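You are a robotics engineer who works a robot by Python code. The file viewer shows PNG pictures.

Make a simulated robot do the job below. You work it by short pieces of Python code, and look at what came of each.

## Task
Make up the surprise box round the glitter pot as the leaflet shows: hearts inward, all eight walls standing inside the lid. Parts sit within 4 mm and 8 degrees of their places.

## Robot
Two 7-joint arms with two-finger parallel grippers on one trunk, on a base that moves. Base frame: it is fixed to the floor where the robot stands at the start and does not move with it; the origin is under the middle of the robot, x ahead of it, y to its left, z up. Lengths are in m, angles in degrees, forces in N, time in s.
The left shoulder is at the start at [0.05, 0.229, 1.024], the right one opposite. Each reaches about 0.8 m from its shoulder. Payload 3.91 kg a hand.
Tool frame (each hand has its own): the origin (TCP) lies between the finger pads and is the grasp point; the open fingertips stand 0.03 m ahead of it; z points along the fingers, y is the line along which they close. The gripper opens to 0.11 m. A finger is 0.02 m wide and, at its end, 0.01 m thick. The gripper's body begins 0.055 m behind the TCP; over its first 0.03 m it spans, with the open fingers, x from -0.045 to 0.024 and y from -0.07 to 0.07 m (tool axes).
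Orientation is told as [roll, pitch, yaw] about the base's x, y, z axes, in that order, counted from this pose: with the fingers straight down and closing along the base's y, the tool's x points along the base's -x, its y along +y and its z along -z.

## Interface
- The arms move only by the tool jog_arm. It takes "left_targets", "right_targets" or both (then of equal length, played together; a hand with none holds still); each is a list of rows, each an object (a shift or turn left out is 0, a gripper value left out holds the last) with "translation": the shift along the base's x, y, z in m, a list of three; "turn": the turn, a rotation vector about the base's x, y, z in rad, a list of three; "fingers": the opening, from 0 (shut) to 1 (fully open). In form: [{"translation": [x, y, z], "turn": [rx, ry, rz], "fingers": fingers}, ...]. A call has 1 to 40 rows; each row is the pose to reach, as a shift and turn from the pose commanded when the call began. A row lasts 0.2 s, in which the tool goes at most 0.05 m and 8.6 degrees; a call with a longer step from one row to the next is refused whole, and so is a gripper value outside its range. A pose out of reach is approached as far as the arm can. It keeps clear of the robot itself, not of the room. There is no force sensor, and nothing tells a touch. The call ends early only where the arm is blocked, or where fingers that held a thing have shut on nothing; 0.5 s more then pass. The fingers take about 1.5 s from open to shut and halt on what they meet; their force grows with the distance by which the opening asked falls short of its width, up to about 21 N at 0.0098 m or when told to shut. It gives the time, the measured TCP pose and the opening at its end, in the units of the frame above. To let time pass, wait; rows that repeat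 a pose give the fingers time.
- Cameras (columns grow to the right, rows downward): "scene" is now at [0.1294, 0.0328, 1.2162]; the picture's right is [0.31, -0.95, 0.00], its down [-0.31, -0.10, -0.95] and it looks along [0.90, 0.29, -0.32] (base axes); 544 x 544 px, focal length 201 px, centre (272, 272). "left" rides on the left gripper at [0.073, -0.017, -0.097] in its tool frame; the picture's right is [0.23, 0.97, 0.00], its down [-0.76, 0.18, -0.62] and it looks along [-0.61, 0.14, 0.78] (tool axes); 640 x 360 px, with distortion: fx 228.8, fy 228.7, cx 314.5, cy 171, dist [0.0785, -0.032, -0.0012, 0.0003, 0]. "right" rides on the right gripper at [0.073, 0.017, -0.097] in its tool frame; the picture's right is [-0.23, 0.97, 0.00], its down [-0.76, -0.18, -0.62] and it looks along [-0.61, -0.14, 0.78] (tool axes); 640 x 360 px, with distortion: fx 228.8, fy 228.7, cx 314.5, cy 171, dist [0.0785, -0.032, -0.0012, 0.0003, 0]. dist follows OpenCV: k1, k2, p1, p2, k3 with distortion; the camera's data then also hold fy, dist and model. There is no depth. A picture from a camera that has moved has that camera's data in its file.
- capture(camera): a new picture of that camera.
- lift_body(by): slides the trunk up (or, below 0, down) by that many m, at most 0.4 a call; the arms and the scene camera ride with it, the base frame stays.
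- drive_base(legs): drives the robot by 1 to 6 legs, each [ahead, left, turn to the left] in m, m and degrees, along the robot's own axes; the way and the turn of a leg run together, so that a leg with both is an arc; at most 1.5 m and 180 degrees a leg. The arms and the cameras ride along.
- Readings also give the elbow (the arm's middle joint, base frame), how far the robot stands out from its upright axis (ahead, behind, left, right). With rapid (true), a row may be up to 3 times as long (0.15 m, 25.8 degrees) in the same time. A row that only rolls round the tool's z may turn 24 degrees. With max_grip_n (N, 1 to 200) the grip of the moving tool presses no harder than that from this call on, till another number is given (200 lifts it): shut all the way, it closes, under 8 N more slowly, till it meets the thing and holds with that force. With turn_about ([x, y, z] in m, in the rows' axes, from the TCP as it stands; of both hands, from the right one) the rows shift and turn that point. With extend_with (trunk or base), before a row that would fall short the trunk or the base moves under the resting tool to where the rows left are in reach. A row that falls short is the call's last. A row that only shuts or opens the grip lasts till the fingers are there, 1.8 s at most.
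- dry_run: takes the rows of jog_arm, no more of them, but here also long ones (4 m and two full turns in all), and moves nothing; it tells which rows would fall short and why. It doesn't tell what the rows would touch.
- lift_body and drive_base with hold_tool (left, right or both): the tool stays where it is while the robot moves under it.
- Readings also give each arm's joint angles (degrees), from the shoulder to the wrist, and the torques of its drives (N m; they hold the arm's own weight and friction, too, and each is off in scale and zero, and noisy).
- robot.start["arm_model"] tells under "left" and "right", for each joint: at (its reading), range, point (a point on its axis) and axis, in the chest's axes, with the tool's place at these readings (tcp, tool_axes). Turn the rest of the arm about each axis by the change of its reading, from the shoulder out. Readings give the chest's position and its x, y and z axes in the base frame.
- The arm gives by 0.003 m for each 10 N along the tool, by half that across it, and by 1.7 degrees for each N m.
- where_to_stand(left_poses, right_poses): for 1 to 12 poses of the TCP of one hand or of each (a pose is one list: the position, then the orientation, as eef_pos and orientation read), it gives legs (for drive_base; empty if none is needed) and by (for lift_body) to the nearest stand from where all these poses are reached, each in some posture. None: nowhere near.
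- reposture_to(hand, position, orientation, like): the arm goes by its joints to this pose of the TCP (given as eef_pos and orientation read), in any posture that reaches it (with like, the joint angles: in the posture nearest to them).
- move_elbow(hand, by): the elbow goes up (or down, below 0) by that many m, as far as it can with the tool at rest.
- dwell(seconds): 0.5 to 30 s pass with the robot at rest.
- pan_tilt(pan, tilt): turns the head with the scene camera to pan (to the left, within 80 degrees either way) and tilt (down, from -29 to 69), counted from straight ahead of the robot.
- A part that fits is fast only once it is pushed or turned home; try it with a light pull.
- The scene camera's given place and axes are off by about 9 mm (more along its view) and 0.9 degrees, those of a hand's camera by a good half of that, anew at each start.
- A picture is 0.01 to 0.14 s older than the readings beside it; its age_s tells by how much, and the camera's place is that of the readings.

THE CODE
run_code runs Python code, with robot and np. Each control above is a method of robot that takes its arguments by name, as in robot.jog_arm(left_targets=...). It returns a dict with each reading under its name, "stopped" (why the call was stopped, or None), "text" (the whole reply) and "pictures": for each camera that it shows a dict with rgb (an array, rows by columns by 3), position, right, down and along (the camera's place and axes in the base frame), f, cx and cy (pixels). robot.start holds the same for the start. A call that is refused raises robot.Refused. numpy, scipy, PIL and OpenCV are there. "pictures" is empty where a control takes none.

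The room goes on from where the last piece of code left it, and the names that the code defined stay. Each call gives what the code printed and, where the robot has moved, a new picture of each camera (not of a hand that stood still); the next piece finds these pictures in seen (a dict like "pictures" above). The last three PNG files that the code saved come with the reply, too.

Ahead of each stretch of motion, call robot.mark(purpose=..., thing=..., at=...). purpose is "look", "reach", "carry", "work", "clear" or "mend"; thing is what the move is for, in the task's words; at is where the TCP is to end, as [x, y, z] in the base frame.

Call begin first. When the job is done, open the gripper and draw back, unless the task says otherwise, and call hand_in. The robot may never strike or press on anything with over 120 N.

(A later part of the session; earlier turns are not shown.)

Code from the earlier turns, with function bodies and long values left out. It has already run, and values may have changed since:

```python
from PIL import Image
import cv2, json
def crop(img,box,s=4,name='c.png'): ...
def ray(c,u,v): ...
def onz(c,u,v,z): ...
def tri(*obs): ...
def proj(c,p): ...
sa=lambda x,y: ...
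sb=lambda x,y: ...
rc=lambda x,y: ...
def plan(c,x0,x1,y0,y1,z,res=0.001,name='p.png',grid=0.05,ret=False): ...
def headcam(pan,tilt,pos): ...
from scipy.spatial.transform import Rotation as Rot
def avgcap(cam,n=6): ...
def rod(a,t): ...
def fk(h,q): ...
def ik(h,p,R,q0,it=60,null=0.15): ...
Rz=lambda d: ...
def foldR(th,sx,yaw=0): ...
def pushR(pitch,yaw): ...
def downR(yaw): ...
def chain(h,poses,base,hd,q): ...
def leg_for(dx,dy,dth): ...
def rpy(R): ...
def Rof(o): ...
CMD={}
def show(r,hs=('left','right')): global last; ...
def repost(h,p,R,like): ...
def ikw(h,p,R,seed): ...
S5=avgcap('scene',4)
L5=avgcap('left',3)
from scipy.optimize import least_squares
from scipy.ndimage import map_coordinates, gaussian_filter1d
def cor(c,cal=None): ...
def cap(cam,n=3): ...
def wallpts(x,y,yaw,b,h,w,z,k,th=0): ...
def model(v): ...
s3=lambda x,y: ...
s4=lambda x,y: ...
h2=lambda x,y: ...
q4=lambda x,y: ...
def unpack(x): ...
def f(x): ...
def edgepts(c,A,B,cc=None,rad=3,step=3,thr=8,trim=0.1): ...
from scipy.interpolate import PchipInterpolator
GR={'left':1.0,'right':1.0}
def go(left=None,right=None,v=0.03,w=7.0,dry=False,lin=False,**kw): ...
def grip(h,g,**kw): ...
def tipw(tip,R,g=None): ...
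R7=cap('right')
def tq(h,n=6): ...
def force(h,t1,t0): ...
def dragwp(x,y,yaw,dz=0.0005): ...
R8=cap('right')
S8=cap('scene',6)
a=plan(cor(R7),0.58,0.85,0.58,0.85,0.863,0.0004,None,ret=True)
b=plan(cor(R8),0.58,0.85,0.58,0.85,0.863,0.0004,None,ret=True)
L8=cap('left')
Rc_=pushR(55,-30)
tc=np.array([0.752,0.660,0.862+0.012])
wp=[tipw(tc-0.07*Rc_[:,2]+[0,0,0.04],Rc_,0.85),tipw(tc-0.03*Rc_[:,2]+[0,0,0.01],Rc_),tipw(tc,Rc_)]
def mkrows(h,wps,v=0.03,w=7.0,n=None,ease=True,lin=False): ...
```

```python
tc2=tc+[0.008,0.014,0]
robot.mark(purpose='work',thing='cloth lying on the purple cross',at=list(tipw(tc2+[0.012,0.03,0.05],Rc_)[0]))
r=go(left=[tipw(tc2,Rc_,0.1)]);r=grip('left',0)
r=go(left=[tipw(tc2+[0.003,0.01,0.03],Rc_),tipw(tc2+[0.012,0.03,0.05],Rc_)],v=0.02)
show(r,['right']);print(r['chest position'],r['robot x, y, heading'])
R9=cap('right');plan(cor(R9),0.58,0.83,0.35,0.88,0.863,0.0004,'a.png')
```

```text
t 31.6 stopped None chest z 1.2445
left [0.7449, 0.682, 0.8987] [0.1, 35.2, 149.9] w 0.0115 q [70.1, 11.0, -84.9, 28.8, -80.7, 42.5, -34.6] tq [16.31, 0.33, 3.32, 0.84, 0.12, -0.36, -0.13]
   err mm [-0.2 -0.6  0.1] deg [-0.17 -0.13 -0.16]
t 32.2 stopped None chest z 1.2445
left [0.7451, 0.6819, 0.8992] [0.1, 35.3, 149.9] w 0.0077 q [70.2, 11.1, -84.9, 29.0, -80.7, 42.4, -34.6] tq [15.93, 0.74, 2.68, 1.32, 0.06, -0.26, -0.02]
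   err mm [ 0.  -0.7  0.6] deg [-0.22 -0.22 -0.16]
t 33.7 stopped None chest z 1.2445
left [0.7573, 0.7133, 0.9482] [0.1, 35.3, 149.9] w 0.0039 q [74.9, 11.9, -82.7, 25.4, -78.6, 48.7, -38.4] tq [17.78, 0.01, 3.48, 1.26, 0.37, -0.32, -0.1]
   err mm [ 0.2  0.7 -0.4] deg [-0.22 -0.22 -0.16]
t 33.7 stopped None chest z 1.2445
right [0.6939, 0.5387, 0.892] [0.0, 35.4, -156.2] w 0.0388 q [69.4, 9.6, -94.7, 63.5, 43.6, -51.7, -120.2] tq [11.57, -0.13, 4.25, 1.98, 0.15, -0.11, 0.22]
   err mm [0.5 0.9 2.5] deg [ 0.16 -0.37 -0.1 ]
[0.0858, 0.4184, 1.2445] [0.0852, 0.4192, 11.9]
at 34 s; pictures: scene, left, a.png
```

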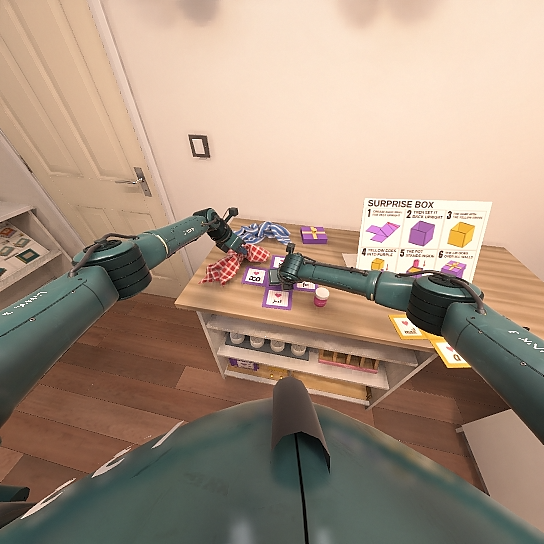

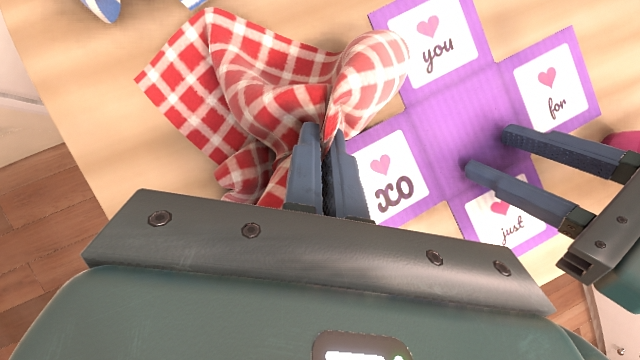

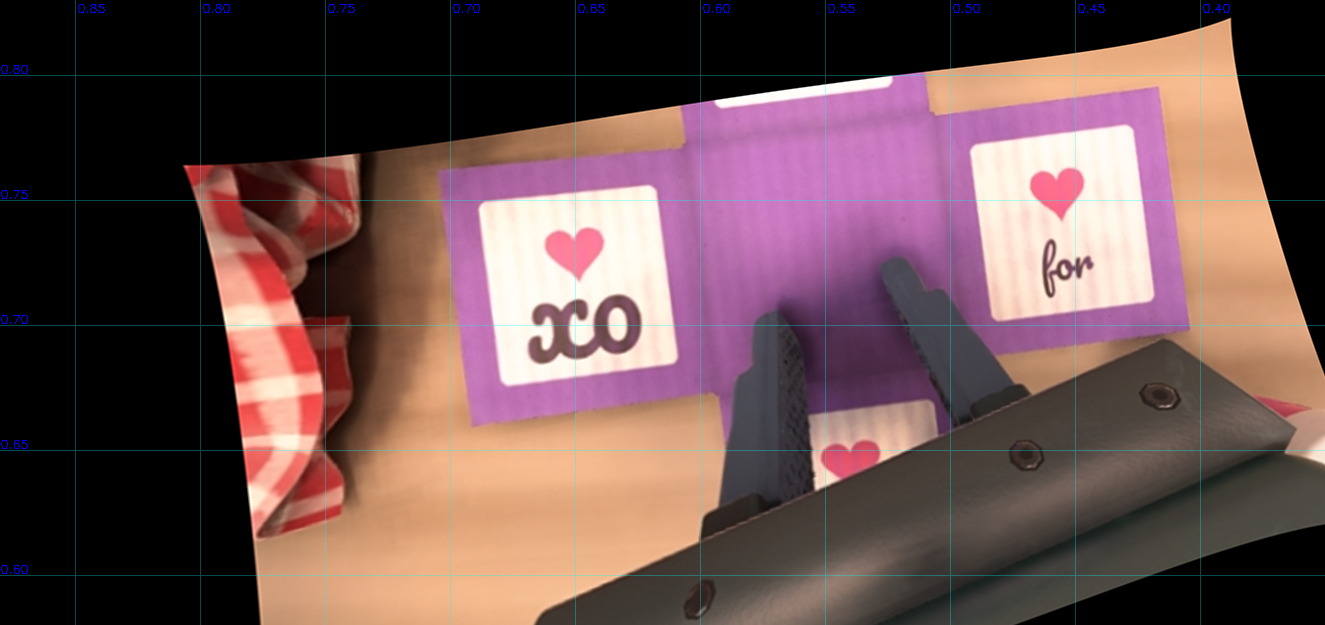

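```python
dw=lambda x,y,yaw:dragwp(x-0.008,y+0.003,yaw+3.3,0.001)
wp=[dw(0.705,0.567,7.5),dw(0.665,0.579,6.5),dw(0.600,0.574,4)]
robot.mark(purpose='carry',thing='purple cross',at=list(wp[-1][0]))
r=go(right=wp,v=0.015)
R10=cap('right');L10=cap('left')
plan(cor(R10),0.50,0.75,0.35,0.80,0.863,0.0004,'a.png')
plan(cor(L10),0.50,0.95,0.35,0.88,0.863,0.0005,'b.png')
```

```text
t 36.3 stopped None chest z 1.244
right [0.5649, 0.5634, 0.8921] [0.0, 35.5, -159.9] w 0.0388 q [66.7, 9.1, -98.4, 87.0, 30.8, -70.5, -95.8] tq [8.77, -0.62, 3.41, 2.47, 0.68, -0.22, 0.15]
   err mm [ 0.3 -1.2  2.1] deg [ 0.17 -0.47 -0.1 ]
at 36 s; pictures: scene, right, a.png, b.png
```

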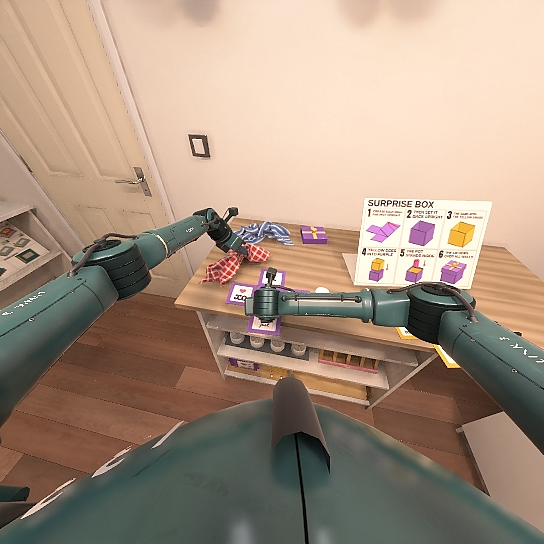

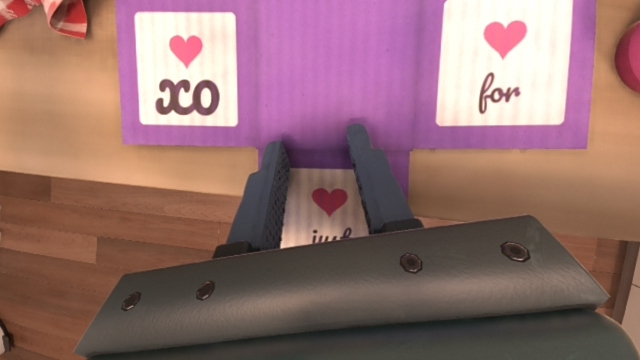

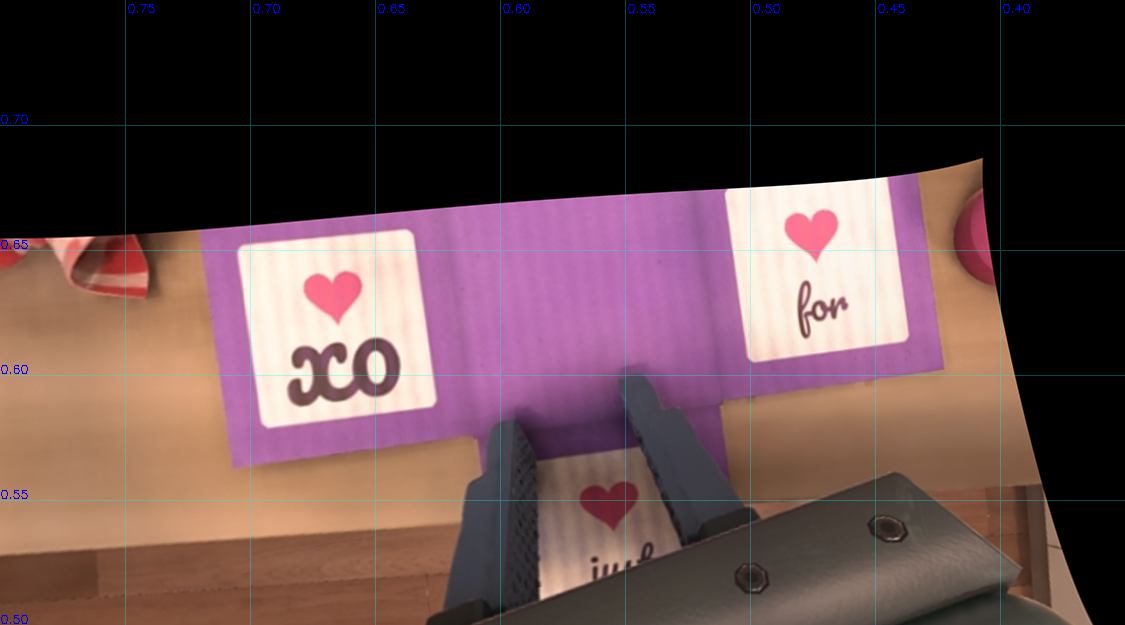

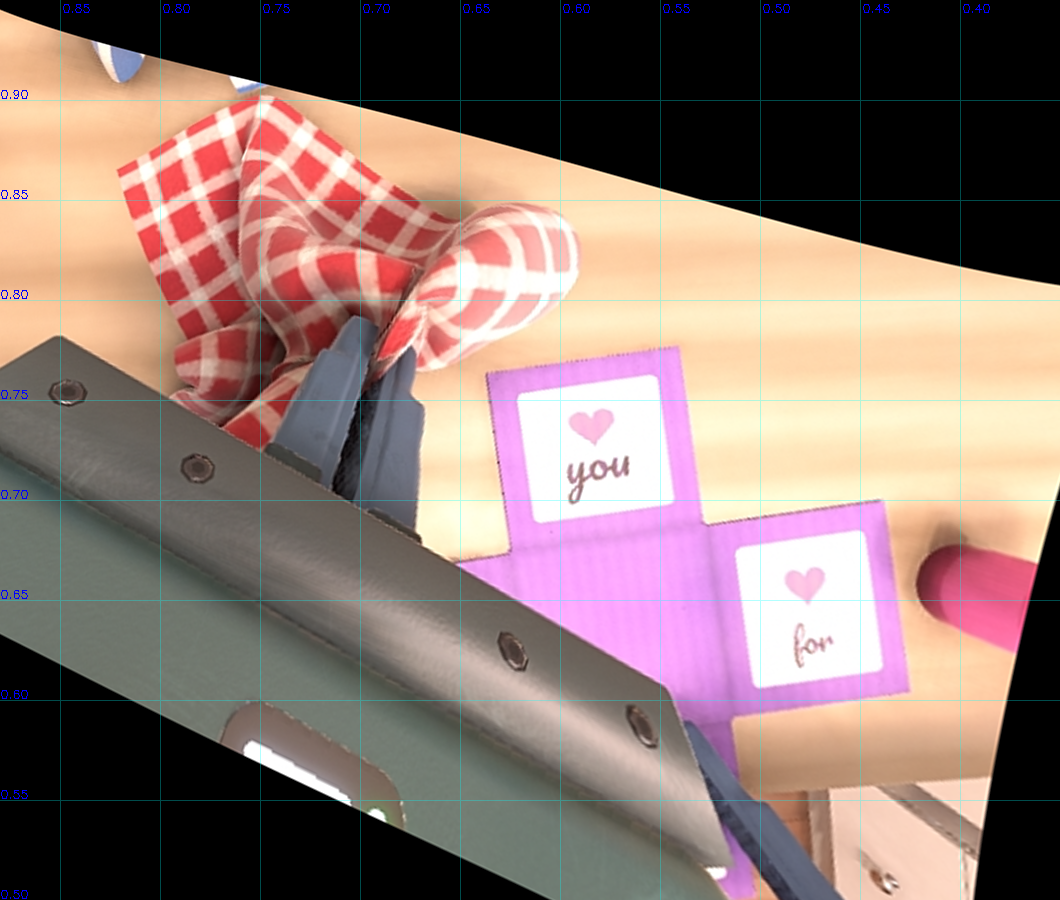

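```python
ZC=0.8617
def TT(u,v,z,o=(0.5436,0.57),yaw=4.05): return np.array([o[0],o[1],ZC+z])+Rz(yaw)@[u,v,0]
tc3=np.array([0.772,0.692,ZC+0.022])
RF=pushR(38,24)
wR=[(CMD['right'][0]+[-0.005,0,0.02],CMD['right'][1],0.3),tipw(TT(-0.125,-0.03,0.03),RF,0.15)]
robot.mark(purpose='clear',thing='cloth lying on the purple cross',at=list(tipw(tc3,Rc_)[0]))
r=go(left=[tipw(tc3,Rc_,0),tipw(tc3+[0,0,0.002],Rc_,0.45)],right=wR,v=0.025)
Cp=np.array([0.631,0.568,0]);th_=Cp+Rz(7.7)@[0.050,0,0];RH=pushR(82,7.7)
wL=[tipw(tc3-0.06*Rc_[:,2]+[0,0,0.01],Rc_),tipw(th_+[0.0,0.02,ZC+0.07],RH,0.4),tipw(th_+[0,0,ZC+0.012],RH)]
go(left=wL+[tipw(th_+[0,0,ZC],RH)],dry=True)
robot.mark(purpose='reach',thing='purple cross',at=list(wL[-1][0]))
r=go(left=wL,v=0.025);TL0=tq('left')
L11=cap('left');R11=cap('right')
plan(cor(L11),0.50,0.80,0.35,0.85,0.863,0.0004,'a.png')
```

```text
t 38.6 stopped None chest z 1.2445
left [0.7571, 0.7011, 0.9099] [0.0, 35.0, 150.1] w 0.0498 q [71.8, 1.7, -71.5, 7.5, -82.9, 48.2, -49.9] tq [16.67, 0.47, 0.98, 2.6, 0.27, -0.37, -0.04]
   err mm [ 0.   0.5 -0.4] deg [-0.  -0.   0.1]
right [0.3987, 0.5204, 0.9111] [0.0, 52.2, -156.0] w 0.0173 q [59.5, 8.7, -114.4, 118.8, -0.2, -99.0, -73.1] tq [8.32, -1.81, 4.55, 3.61, -0.49, -0.23, 0.19]
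   err mm [-0.7 -1.2  0.9] deg [ 0.08 -0.18  0.  ]
13 every row is in reach
t 42.5 stopped None chest z 1.2441
left [0.6753, 0.5745, 0.9044] [-0.1, 8.0, -172.6] w 0.0437 q [74.7, 0.4, -91.6, 40.5, -104.0, 71.1, 38.3] tq [16.48, -0.49, 4.09, 1.43, -0.02, 0.04, -0.03]
   err mm [-1.1  0.4  1. ] deg [ 0.1   0.01 -0.29]
at 42 s; pictures: scene, right, left, a.png
```

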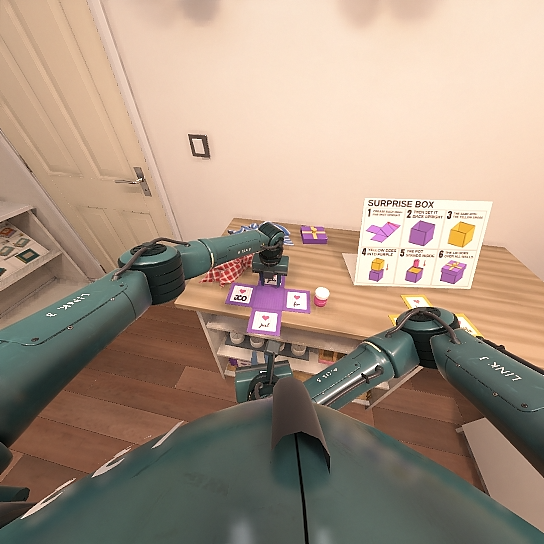

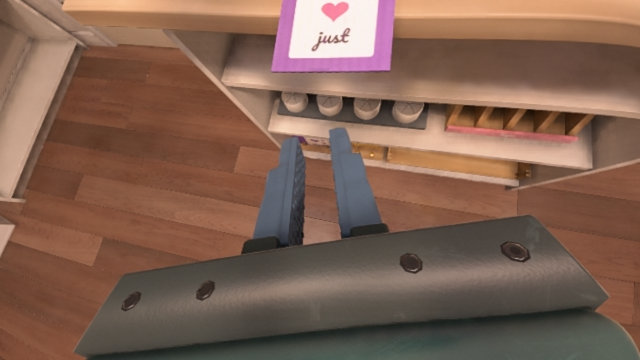

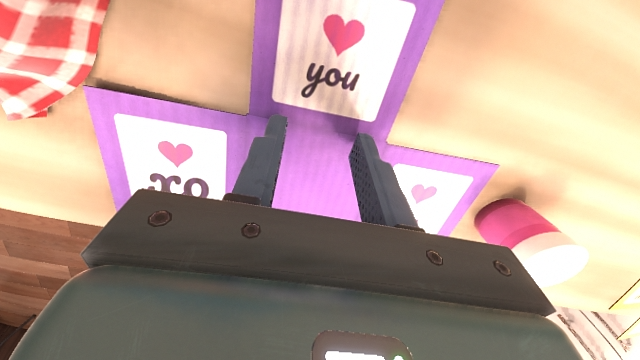

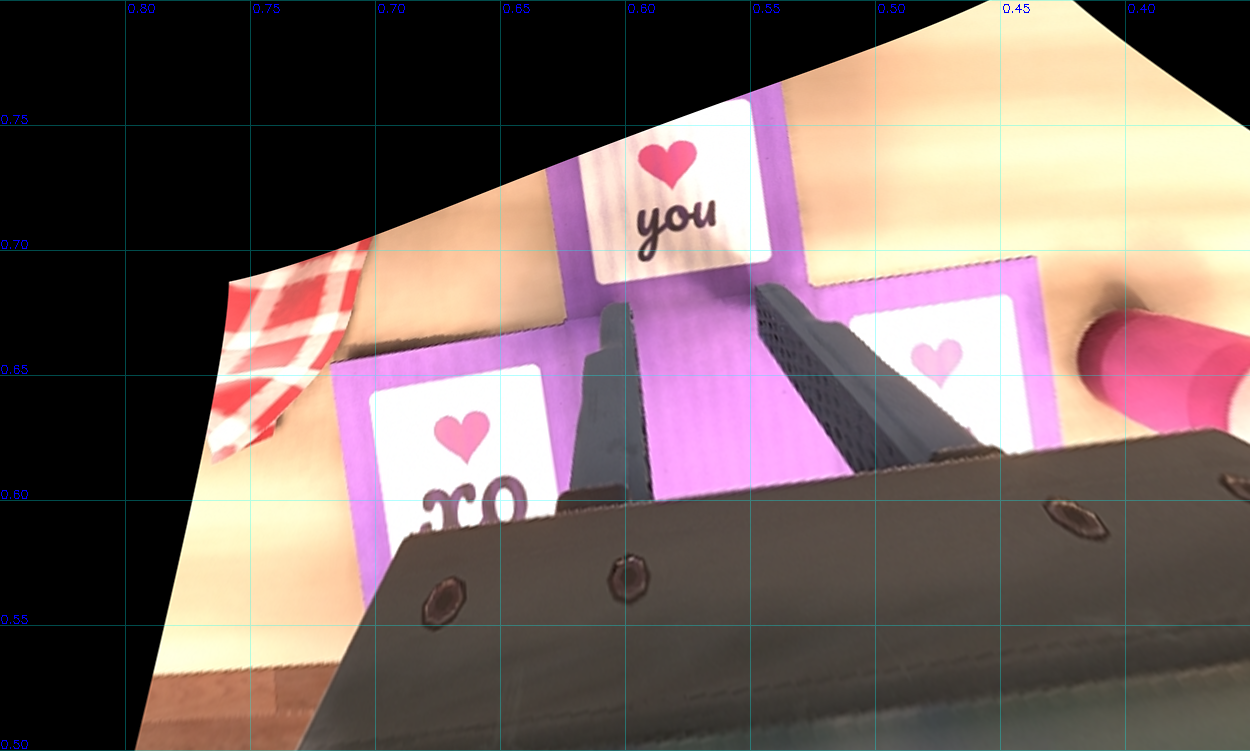

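```python
DIM={'P':(0.050,0.089,0.0485),'Y':(0.043,0.081,0.0415)}
def overlay(c,pts_list,name,box=None,s=2):
    img=Image.fromarray(c['rgb']);box=box or (0,0,img.width,img.height)
    im=np.array(img.crop(box).resize((int((box[2]-box[0])*s),int((box[3]-box[1])*s)),Image.LANCZOS));cc=cor(c)
    for P in pts_list:
        Q=np.concatenate([np.linspace(P[i],P[i+1],14) for i in range(len(P)-1)])
        q=Q-cc['position'];dd=q@cc['along'];ok=(dd>0.01)&(np.hypot(q@cc['right'],q@cc['down'])<1.9*dd)
        for u in (proj(cc,Q)[ok]-box[:2])*s: cv2.circle(im,(int(u[0]),int(u[1])),1,(0,255,0),-1)
    if name: Image.fromarray(im).save(name)
    return im
def walls(n,st,z=None): return [wallpts(st[0],st[1],st[2],*DIM[n],ZC if z is None else z,k,st[3+k]) for k in range(4)]
def fitbox(n,st,views,free=range(7),rads=(8,4,2.5),z=None):
    # views: (cam,[(wall,edge)...]); edge 0 left side,1 top,2 right side,3 hinge
    st=np.array(st,float);free=list(free);st0=st.copy();sg=np.array([.01,.01,5,15,15,15,15])[free]
    for rad in rads:
        W=walls(n,st,z);E=[]
        for c,es in views:
            e=[(k,i,*o) for k,i in es for o in edgepts(c,W[k][i],W[k][(i+1)%4],rad=min(rad,2.5) if c['name']=='scene' else rad)]
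            if e:E.append((cor(c),*[np.array([x[j] for x in e]) for j in range(5)]))
        def ff(x,sep=False):
            s=st.copy();s[free]=x;W=np.array(walls(n,s,z));o=[]
            for c,k,i,t,p,nn in E:
                A=W[k,i];B=W[k,(i+1)%4];o.append(((proj(c,A+(B-A)*t[:,None])-p)*nn).sum(1))
            return o if sep else np.r_[np.concatenate(o),(x-st0[free])/sg]
        st[free]=least_squares(ff,st[free],loss='soft_l1' if rad>3 else 'cauchy',f_scale=0.7,x_scale=sg).x
    print('fit',st.round(4),[(len(o),round(float(np.median(abs(o))),2)) for o in ff(st[free],True)]);return st
def sbox(c,p,hw=50,hh=45):
    u=proj(cor(c),np.array(p))[0].astype(int);return (u[0]-hw,u[1]-hh,u[0]+hw,u[1]+hh)
RH2=pushR(87,6)
th2=th_+[-0.034,0.002,0]
robot.mark(purpose='carry',thing='purple cross',at=list(tipw(th2+[0,0,ZC],RH2)[0]))
r=go(left=[tipw(th_+[0,0,ZC+0.0002],RH)],v=0.008);print(force('left',tq('left'),TL0))
r=go(left=[tipw(th2+[0,0,ZC-0.001],RH2)],v=0.008);print(force('left',tq('left'),TL0))
L12=cap('left');R12=cap('right');S12=cap('scene')
ALL=[(k,i) for k in range(4) for i in range(3)]
stP=fitbox('P',[0.603,0.569,7.5,3,2,2,4],[(S12,[e for e in ALL if e[0]!=2])],free=[0,1,2])
overlay(L12,walls('P',stP),'a.png');overlay(R12,walls('P',stP),'b.png');overlay(S12,walls('P',stP),'c.png',sbox(S12,[.6,.57,.88],70,70),7);
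```

```text
t 43.3 stopped None chest z 1.2441
left [0.6746, 0.5738, 0.8921] [-0.1, 8.1, -172.6] w 0.0437 q [73.5, -0.8, -91.8, 37.9, -104.2, 69.7, 37.1] tq [14.42, -0.17, 3.21, 1.09, -0.15, 0.17, -0.03]
   err mm [-1.8 -0.3  0.5] deg [ 0.11 -0.09 -0.29]
[-0.3 -0.7  3.9]
t 44.6 stopped None chest z 1.2441
left [0.6447, 0.5755, 0.8926] [0.0, 3.1, -174.1] w 0.0438 q [73.4, 4.0, -91.8, 47.1, -102.5, 74.2, 39.3] tq [13.8, -0.5, 3.54, 1.12, 0.0, 0.3, -0.07]
   err mm [-0.3 -1.   1.9] deg [ 0.01 -0.1  -0.1 ]
[ 0.9 -0.4  3.3]
fit [ 0.6024  0.5715 10.1601  3.      2.      2.      4.    ] [(61, 0.53)]
at 45 s; pictures: scene, left, a.png, b.png, c.png
```

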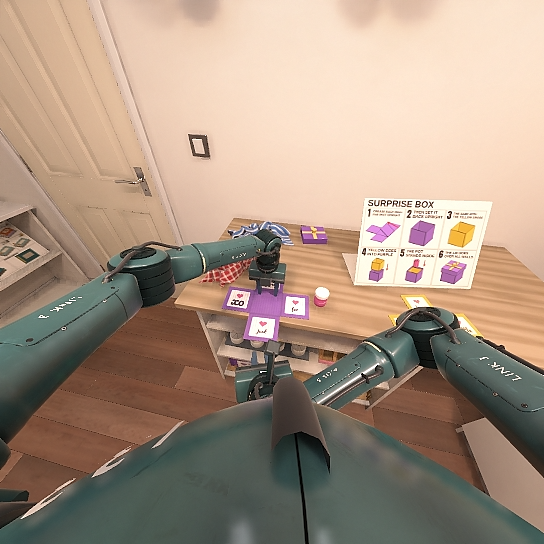

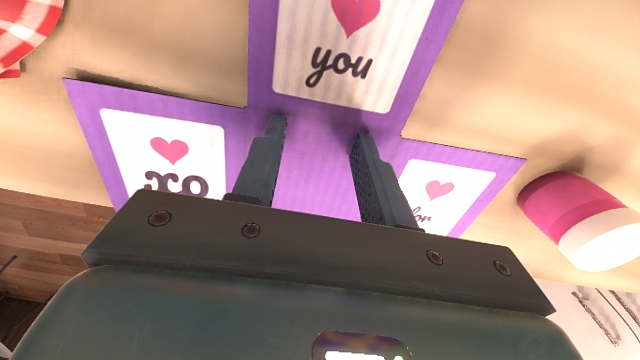

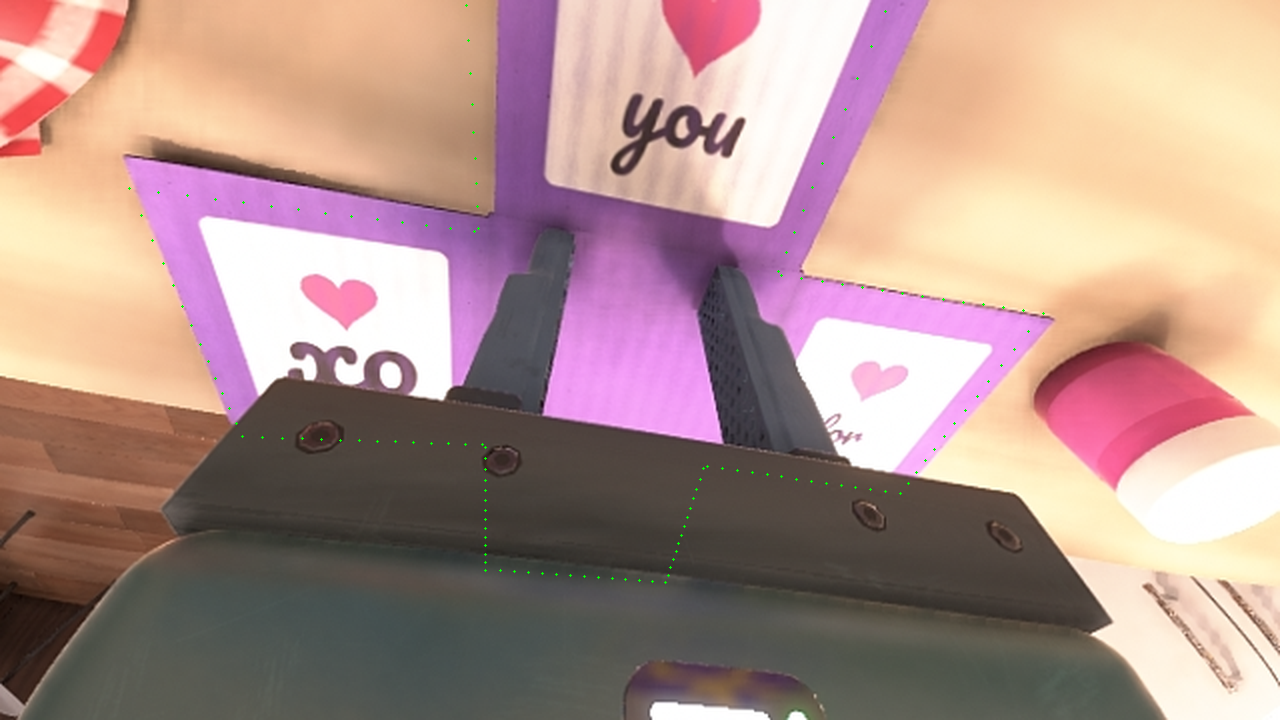

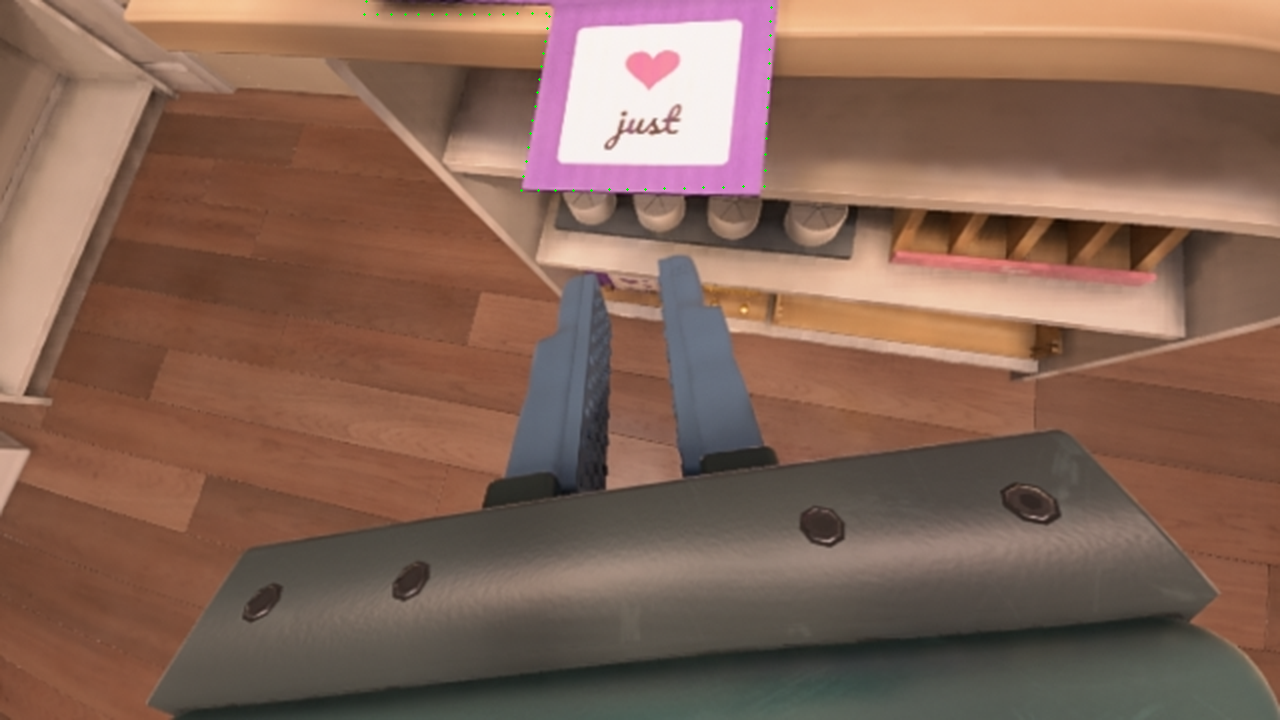

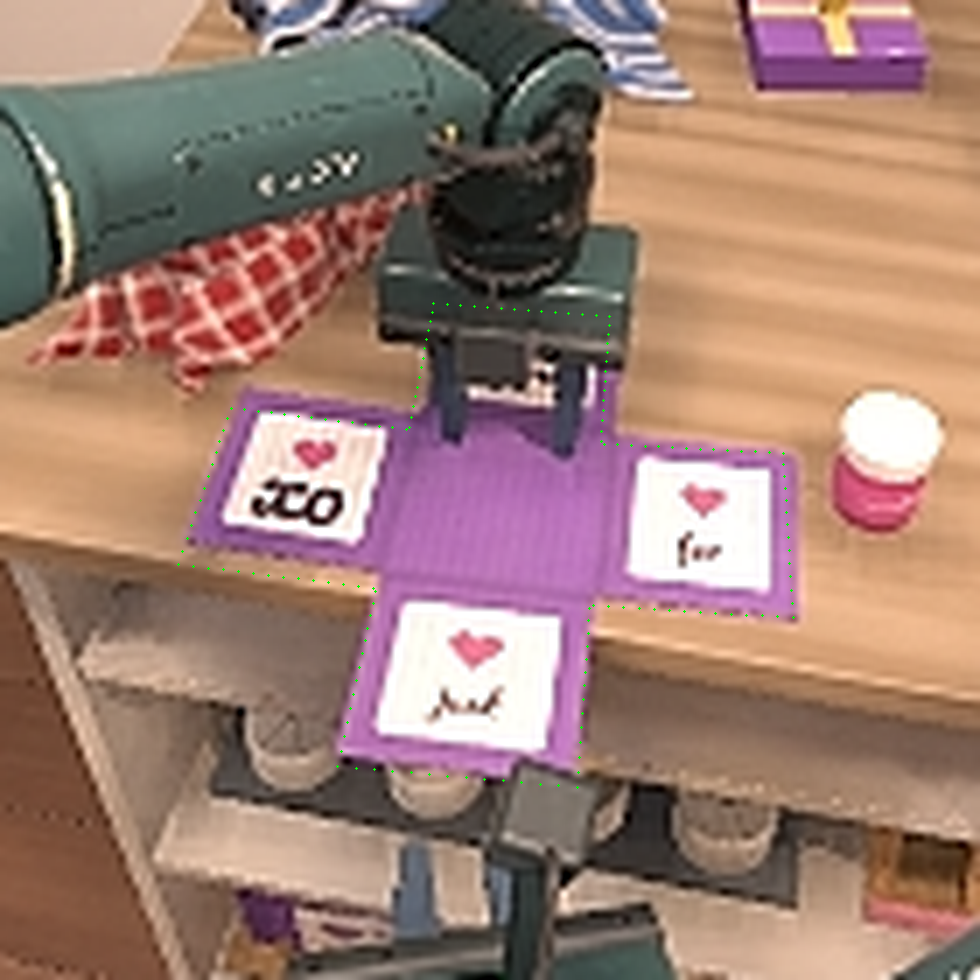

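```python
def colmap(c,n):
    key='cm'+n
    if key not in c:
        a=np.asarray(c['rgb'],float);s=a.sum(2)+60
        c[key]=((a[...,2]-a[...,1])/s if n=='P' else (a[...,1]-a[...,2])/s)*1000
    return c[key]
def edgepts2(c,cc,A,B,ctr,n,rad):
    if min((np.array([A,B])-cc['position'])@cc['along'])<0.015: return []
    N=int(np.clip(np.linalg.norm(np.diff(proj(cc,np.array([A,B])),axis=0))/3,3,20));out=[]
    img=colmap(c,n);H,W=img.shape;rgb=np.asarray(c['rgb'],float)
    for t in np.linspace(.1,.9,N):
        Q=A+(B-A)*t;p,p2,pc=proj(cc,np.array([Q,Q+(B-A)*.001,Q+(ctr-Q)*.01]));d=(p2-p)/np.linalg.norm(p2-p);nn=np.array([-d[1],d[0]])
        if nn@(pc-p)<0: nn=-nn
        if not(2<p[0]<W-2 and 2<p[1]<H-2): continue
        s=np.arange(-rad-2,rad+2.01,.25);q=np.array([p+o*d+s[:,None]*nn-0.5 for o in(-1,0,1)])
        sm=lambda im:gaussian_filter1d(map_coordinates(im,[q[...,1],q[...,0]],order=1,mode='nearest').mean(0),2.5,order=1,mode='nearest')*4
        g=sm(img);i=g.argmax()
        if g[i]<10 or abs(s[i])>=rad: continue
        g2=np.linalg.norm([sm(rgb[...,k]) for k in range(3)],axis=0)*(abs(s-s[i])<=1.0);i=g2.argmax()
        out.append((t,p+s[i]*nn,nn))
    return out
def fitbox(n,st,views,free=range(7),rads=(14,6,3),z=None,pts=()):
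    st=np.array(st,float);free=list(free);st0=st.copy();sg=np.array([.01,.01,5,15,15,15,15])[free]
    for rad in rads:
        W=walls(n,st,z);E=[]
        for c,es in views:
            cc=cor(c);e=[(k,i,*o) for k,i in es for o in edgepts2(c,cc,W[k][i],W[k][(i+1)%4],W[k].mean(0),n,min(rad,4) if c['name']=='scene' else rad)]
            if e:E.append((cc,*[np.array([x[j] for x in e]) for j in range(5)]))
        def ff(x,sep=False):
            s=st.copy();s[free]=x;W=np.array(walls(n,s,z));o=[]
            for c,k,i,t,p,nn in E:
                A=W[k,i];B=W[k,(i+1)%4];o.append(((proj(c,A+(B-A)*t[:,None])-p)*nn).sum(1))
            for c,k,i,uv in pts: o.append((proj(cor(c),W[k,i])[0]-uv))
            return o if sep else np.r_[np.concatenate(o),(x-st0[free])/sg*.5]
        st[free]=least_squares(ff,st[free],loss='soft_l1' if rad>3 or not E else 'cauchy',f_scale=1,x_scale=sg).x
    print('fit',st.round(4),[(len(o),round(float(np.median(abs(o))),2)) for o in ff(st[free],True)]);return st
stP=fitbox('P',[0.605,0.568,7.5,3,2,2,4],[(S12,[e for e in ALL if e[0]!=2]),(R12,[(0,0),(0,1),(0,2)]),(L12,[(1,2),(2,0),(2,2),(3,0),(3,1),(1,1)])])
def HF(st,n,u,v,z): return np.array([st[0],st[1],ZC+z])+Rz(st[2])@[u-DIM[n][0],v,0]
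def pushwp(st,n,th,r,v,pitch=38,psi=16,wid=0.0165):
    R=pushR(pitch,psi);t=np.radians(th);d=np.array([-np.cos(t),0,np.sin(t)]);no=np.array([-np.sin(t),0,-np.cos(t)])
    off=0.01*abs(R[:,0]@no)+(wid/2+0.006)*abs(R[:,1]@no)+0.0005
    p=r*d+off*no+[0,v,0];return tipw(HF(st,n,*p),Rz(st[2])@R)
def underwps(st,n,v,psi=16):
    R=Rz(st[2])@pushR(38,psi);h=DIM[n][1]
    return [tipw(HF(st,n,-h-0.026,v,0.0),R,0.15),tipw(HF(st,n,-h-0.003,v,-0.028),R),tipw(HF(st,n,-h+0.028,v,-0.042),R),tipw(HF(st,n,-h+0.032,v,-0.01),R)]
wp=underwps(stP,'P',0)+[pushwp(stP,'P',t,0.06,0) for t in (40,60,80,100,120,135)]
go(right=wp,dry=True)
robot.mark(purpose='work',thing='purple wall',at=list(wp[-1][0]))
r=go(right=wp[:7],left=[tipw(th2+[0,0,ZC-0.002],RH2)],v=0.02)
Ra=cap('right')
```

```text
fit [ 0.6071  0.569   7.8098 -2.9092  2.0654  4.4021  6.5377] [(76, 0.38), (54, 1.09), (106, 0.23)]
11 every row is in reach
t 47.6 stopped None chest z 1.2445
left [0.6451, 0.5757, 0.8924] [-0.1, 3.0, -173.9] w 0.0437 q [73.3, 3.7, -91.7, 46.4, -102.4, 74.3, 38.8] tq [13.61, -0.18, 3.56, 1.48, 0.04, 0.03, -0.08]
   err mm [ 0.1 -0.8  2.7] deg [0.1  0.01 0.11]
right [0.5125, 0.5508, 0.9368] [0.2, 52.0, -156.0] w 0.0175 q [69.4, 12.7, -106.9, 107.3, 10.9, -81.0, -80.3] tq [11.62, -0.06, 6.67, 2.03, -0.74, -0.32, 0.18]
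   err mm [-1.9  1.1 -0.5] deg [-0.11 -0.05  0.03]
at 48 s; pictures: scene, right
```

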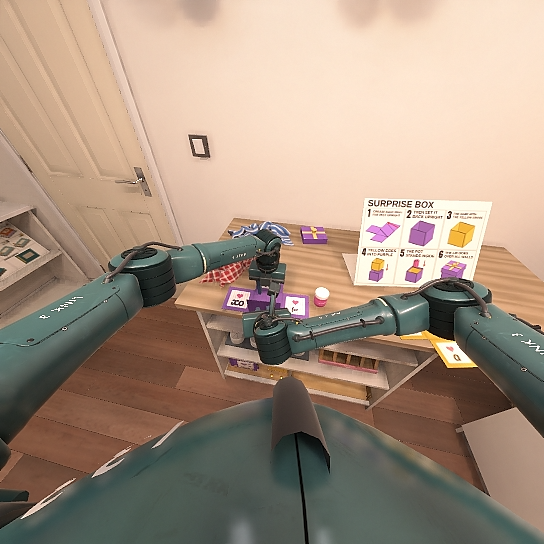

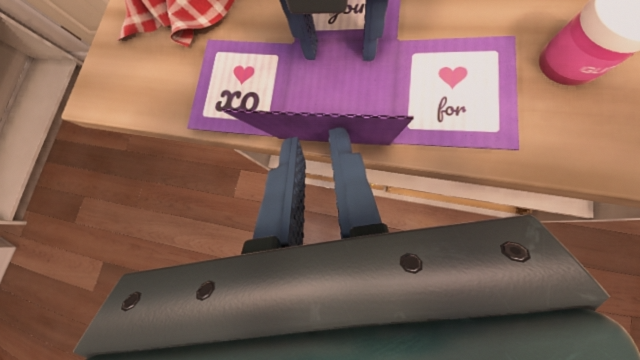

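```python
r=go(right=wp[7:],v=0.015);Rb=cap('right')
robot.mark(purpose='clear',thing='purple wall',at=list(pushwp(stP,'P',60,0.06,0)[0]))
r=go(right=[pushwp(stP,'P',t,0.06,0) for t in (120,100,80,60)],v=0.018);Rc2=cap('right');Lc2=cap('left')
SIDE=[(1,0),(1,1),(1,2),(3,0),(3,1),(3,2)]
s=stP.copy();s[3]=135;overlay(Rb,walls('P',s),'a.png')
s[3]=90;overlay(Rc2,walls('P',s),'b.png');
```

```text
t 49.2 stopped None chest z 1.2442
right [0.5758, 0.5583, 0.9263] [0.2, 52.1, -156.0] w 0.0176 q [70.5, 13.0, -105.6, 96.2, 13.0, -69.8, -84.2] tq [12.75, 0.03, 6.75, 2.15, -0.47, -0.03, 0.08]
   err mm [1.1 0.3 0.4] deg [-0.07 -0.14  0.03]
t 51.0 stopped None chest z 1.2442
right [0.4963, 0.548, 0.9255] [0.2, 52.1, -156.0] w 0.0176 q [67.2, 12.0, -108.0, 108.4, 8.3, -83.2, -79.0] tq [10.87, -0.52, 6.71, 2.59, -0.6, -0.15, 0.08]
   err mm [ 1.2  0.9 -0.1] deg [-0.07 -0.14  0.03]
at 51 s; pictures: scene, right, a.png, b.png
```

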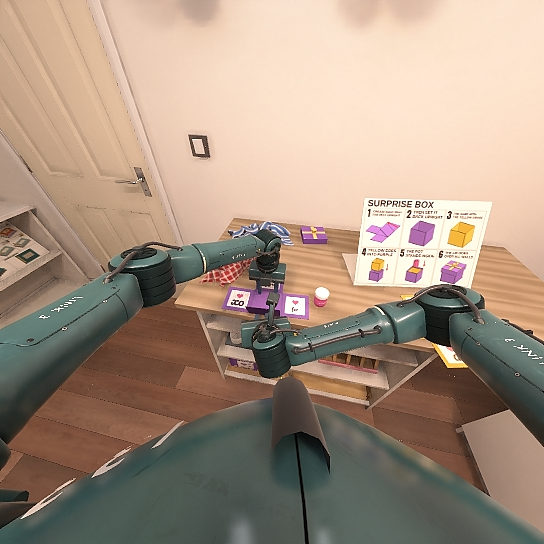

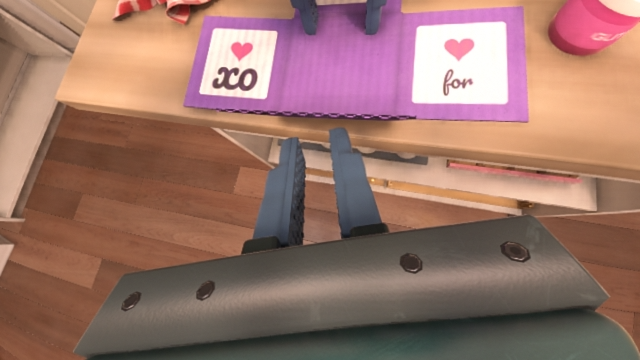

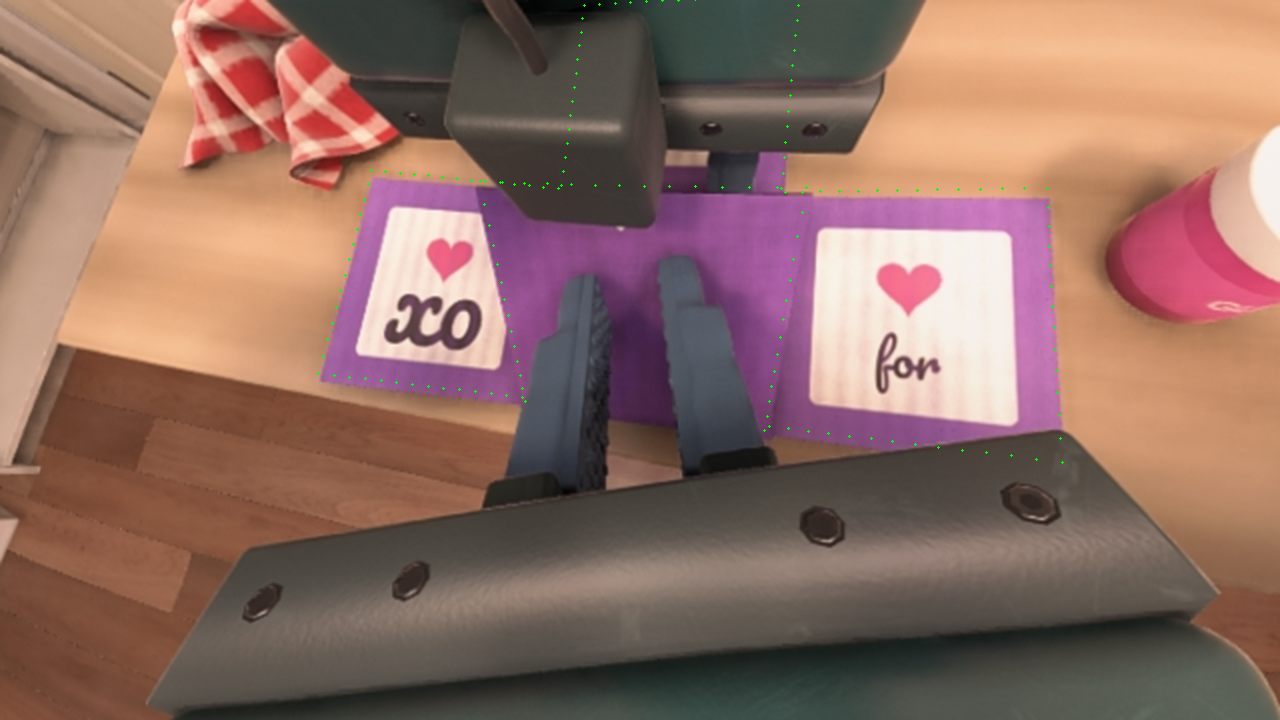

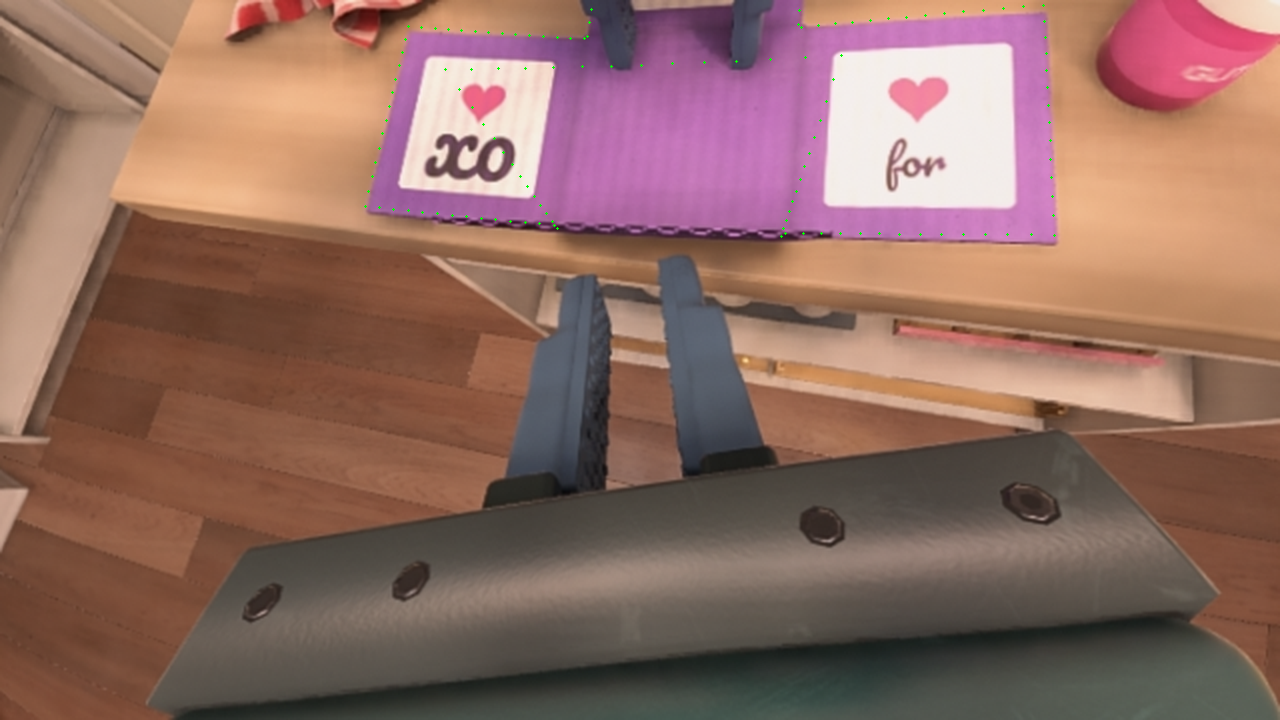

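```python
for c,a,p1,p2 in ((Ra,80,(222,110),(413,117.5)),(Rb,135,(238,93),(406,97)),(Rc2,65,(217,109),(416,117))):
    s=stP.copy();s[3]=a
    s=fitbox('P',s,[(c,SIDE)],free=[0,1,2,3],pts=[(c,0,1,p1),(c,0,2,p2)]*3)
import time;time.sleep(2.5)
Rd2=cap('right');Image.fromarray(np.vstack([Rc2['rgb'][80:170,190:450],Rd2['rgb'][80:170,190:450]])).resize((1300,900),Image.LANCZOS).save('a.png')
```

```text
fit [ 0.6043  0.5677  7.5767 79.4888  2.0654  4.4021  6.5377] [(120, 0.58), (2, 0.12), (2, 1.38), (2, 0.12), (2, 1.38), (2, 0.12), (2, 1.38)]
fit [  0.6042   0.5678   7.8239 133.2888   2.0654   4.4021   6.5377] [(105, 0.33), (2, 1.98), (2, 2.25), (2, 1.98), (2, 2.25), (2, 1.98), (2, 2.25)]
fit [ 0.6048  0.5678  7.7493 66.4217  2.0654  4.4021  6.5377] [(120, 0.29), (2, 0.77), (2, 1.26), (2, 0.77), (2, 1.26), (2, 0.77), (2, 1.26)]
at 51 s; pictures: a.png
```

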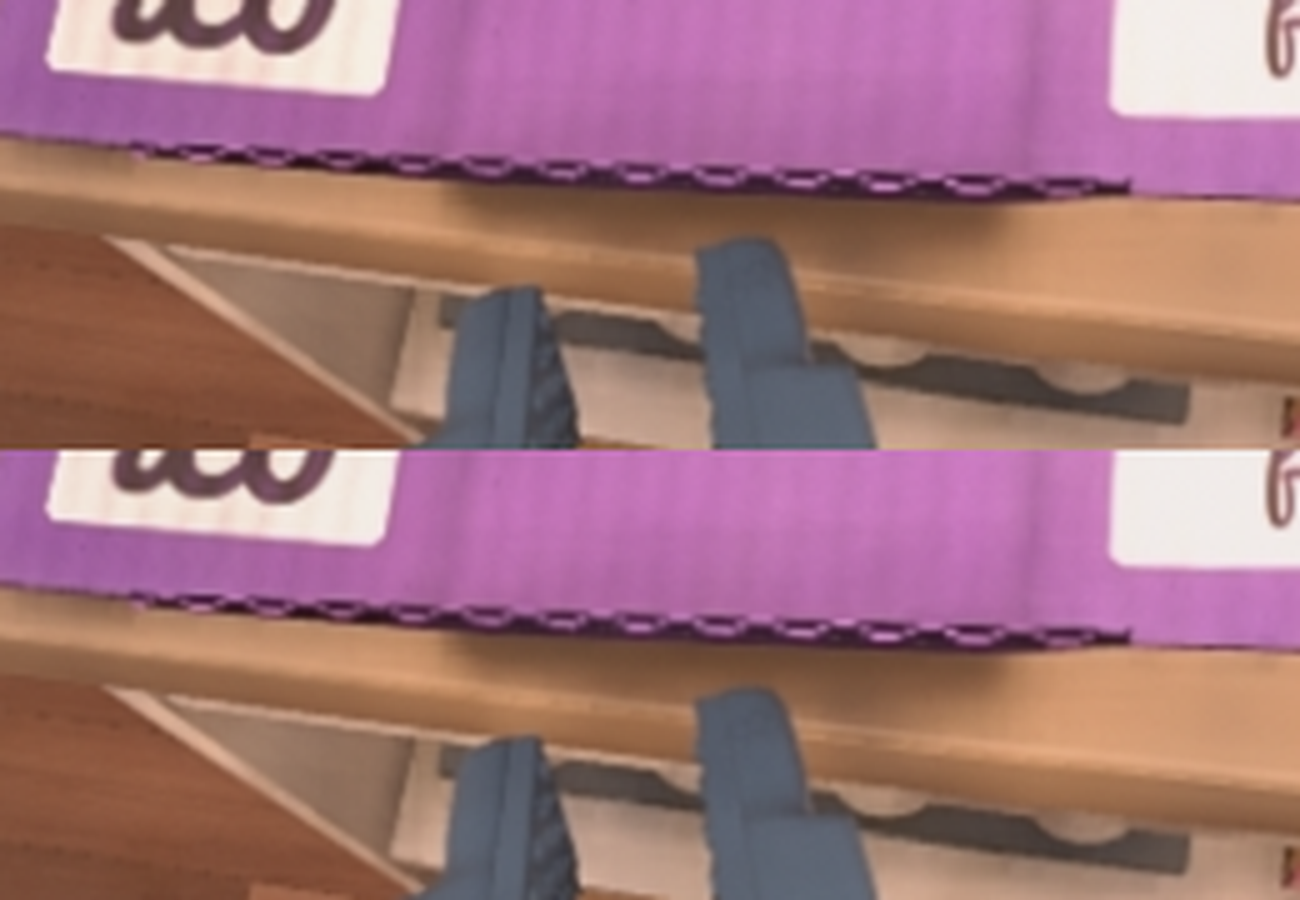

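```python
stP[:3]=[0.6045,0.5678,7.75]
th3=HF(stP,'P',0.104,0.003,0);RH3=pushR(87,7)
robot.mark(purpose='work',thing='purple wall',at=list(pushwp(stP,'P',160,0.055,0)[0]))
r=go(left=[tipw(th2+[0.001,0,ZC+0.006],RH2),tipw(th3+[-0.001,0,0.006],RH3),tipw(th3+[0,0,-0.0015],RH3)],v=0.008)
r=go(right=[pushwp(stP,'P',t,rr,0) for t,rr in ((80,.06),(100,.058),(120,.055),(140,.055),(161,.055))],v=0.016);Rb=cap('right')
robot.mark(purpose='clear',thing='purple wall',at=list(pushwp(stP,'P',75,0.06,0)[0]))
r=go(right=[pushwp(stP,'P',t,rr,0) for t,rr in ((140,.055),(120,.055),(100,.058),(75,.06))],v=0.018);Rc2=cap('right');Lc2=cap('left')
s=stP.copy();s[3]=160;overlay(Rb,walls('P',s),'a.png')
s[3]=90;overlay(Rc2,walls('P',s),'b.png');
```

```text
t 52.3 stopped None chest z 1.2442
left [0.6565, 0.5767, 0.8915] [0.0, 3.2, -173.3] w 0.0437 q [73.4, 0.7, -91.2, 39.8, -101.6, 74.0, 35.8] tq [13.71, -0.58, 3.24, 1.42, -0.04, -0.26, 0.02]
   err mm [ 0.5 -1.2  1.3] deg [ 0.02 -0.2  -0.3 ]
t 54.4 stopped None chest z 1.2441
right [0.5825, 0.5589, 0.9067] [0.3, 52.1, -155.9] w 0.0175 q [69.0, 12.2, -106.9, 92.3, 11.3, -66.9, -83.2] tq [11.67, -0.84, 6.41, 2.13, -0.53, -0.16, 0.17]
   err mm [0.  0.7 1.7] deg [-0.13 -0.17  0.11]
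t 56.0 stopped None chest z 1.2441
right [0.5069, 0.5486, 0.9356] [0.2, 52.1, -156.0] w 0.0176 q [68.8, 12.6, -107.0, 108.1, 10.1, -82.0, -80.1] tq [10.56, -0.34, 5.84, 2.45, -0.69, -0.31, 0.18]
   err mm [0.5 0.7 0.6] deg [-0.07 -0.14  0.09]
at 56 s; pictures: scene, right, left, a.png, b.png
```

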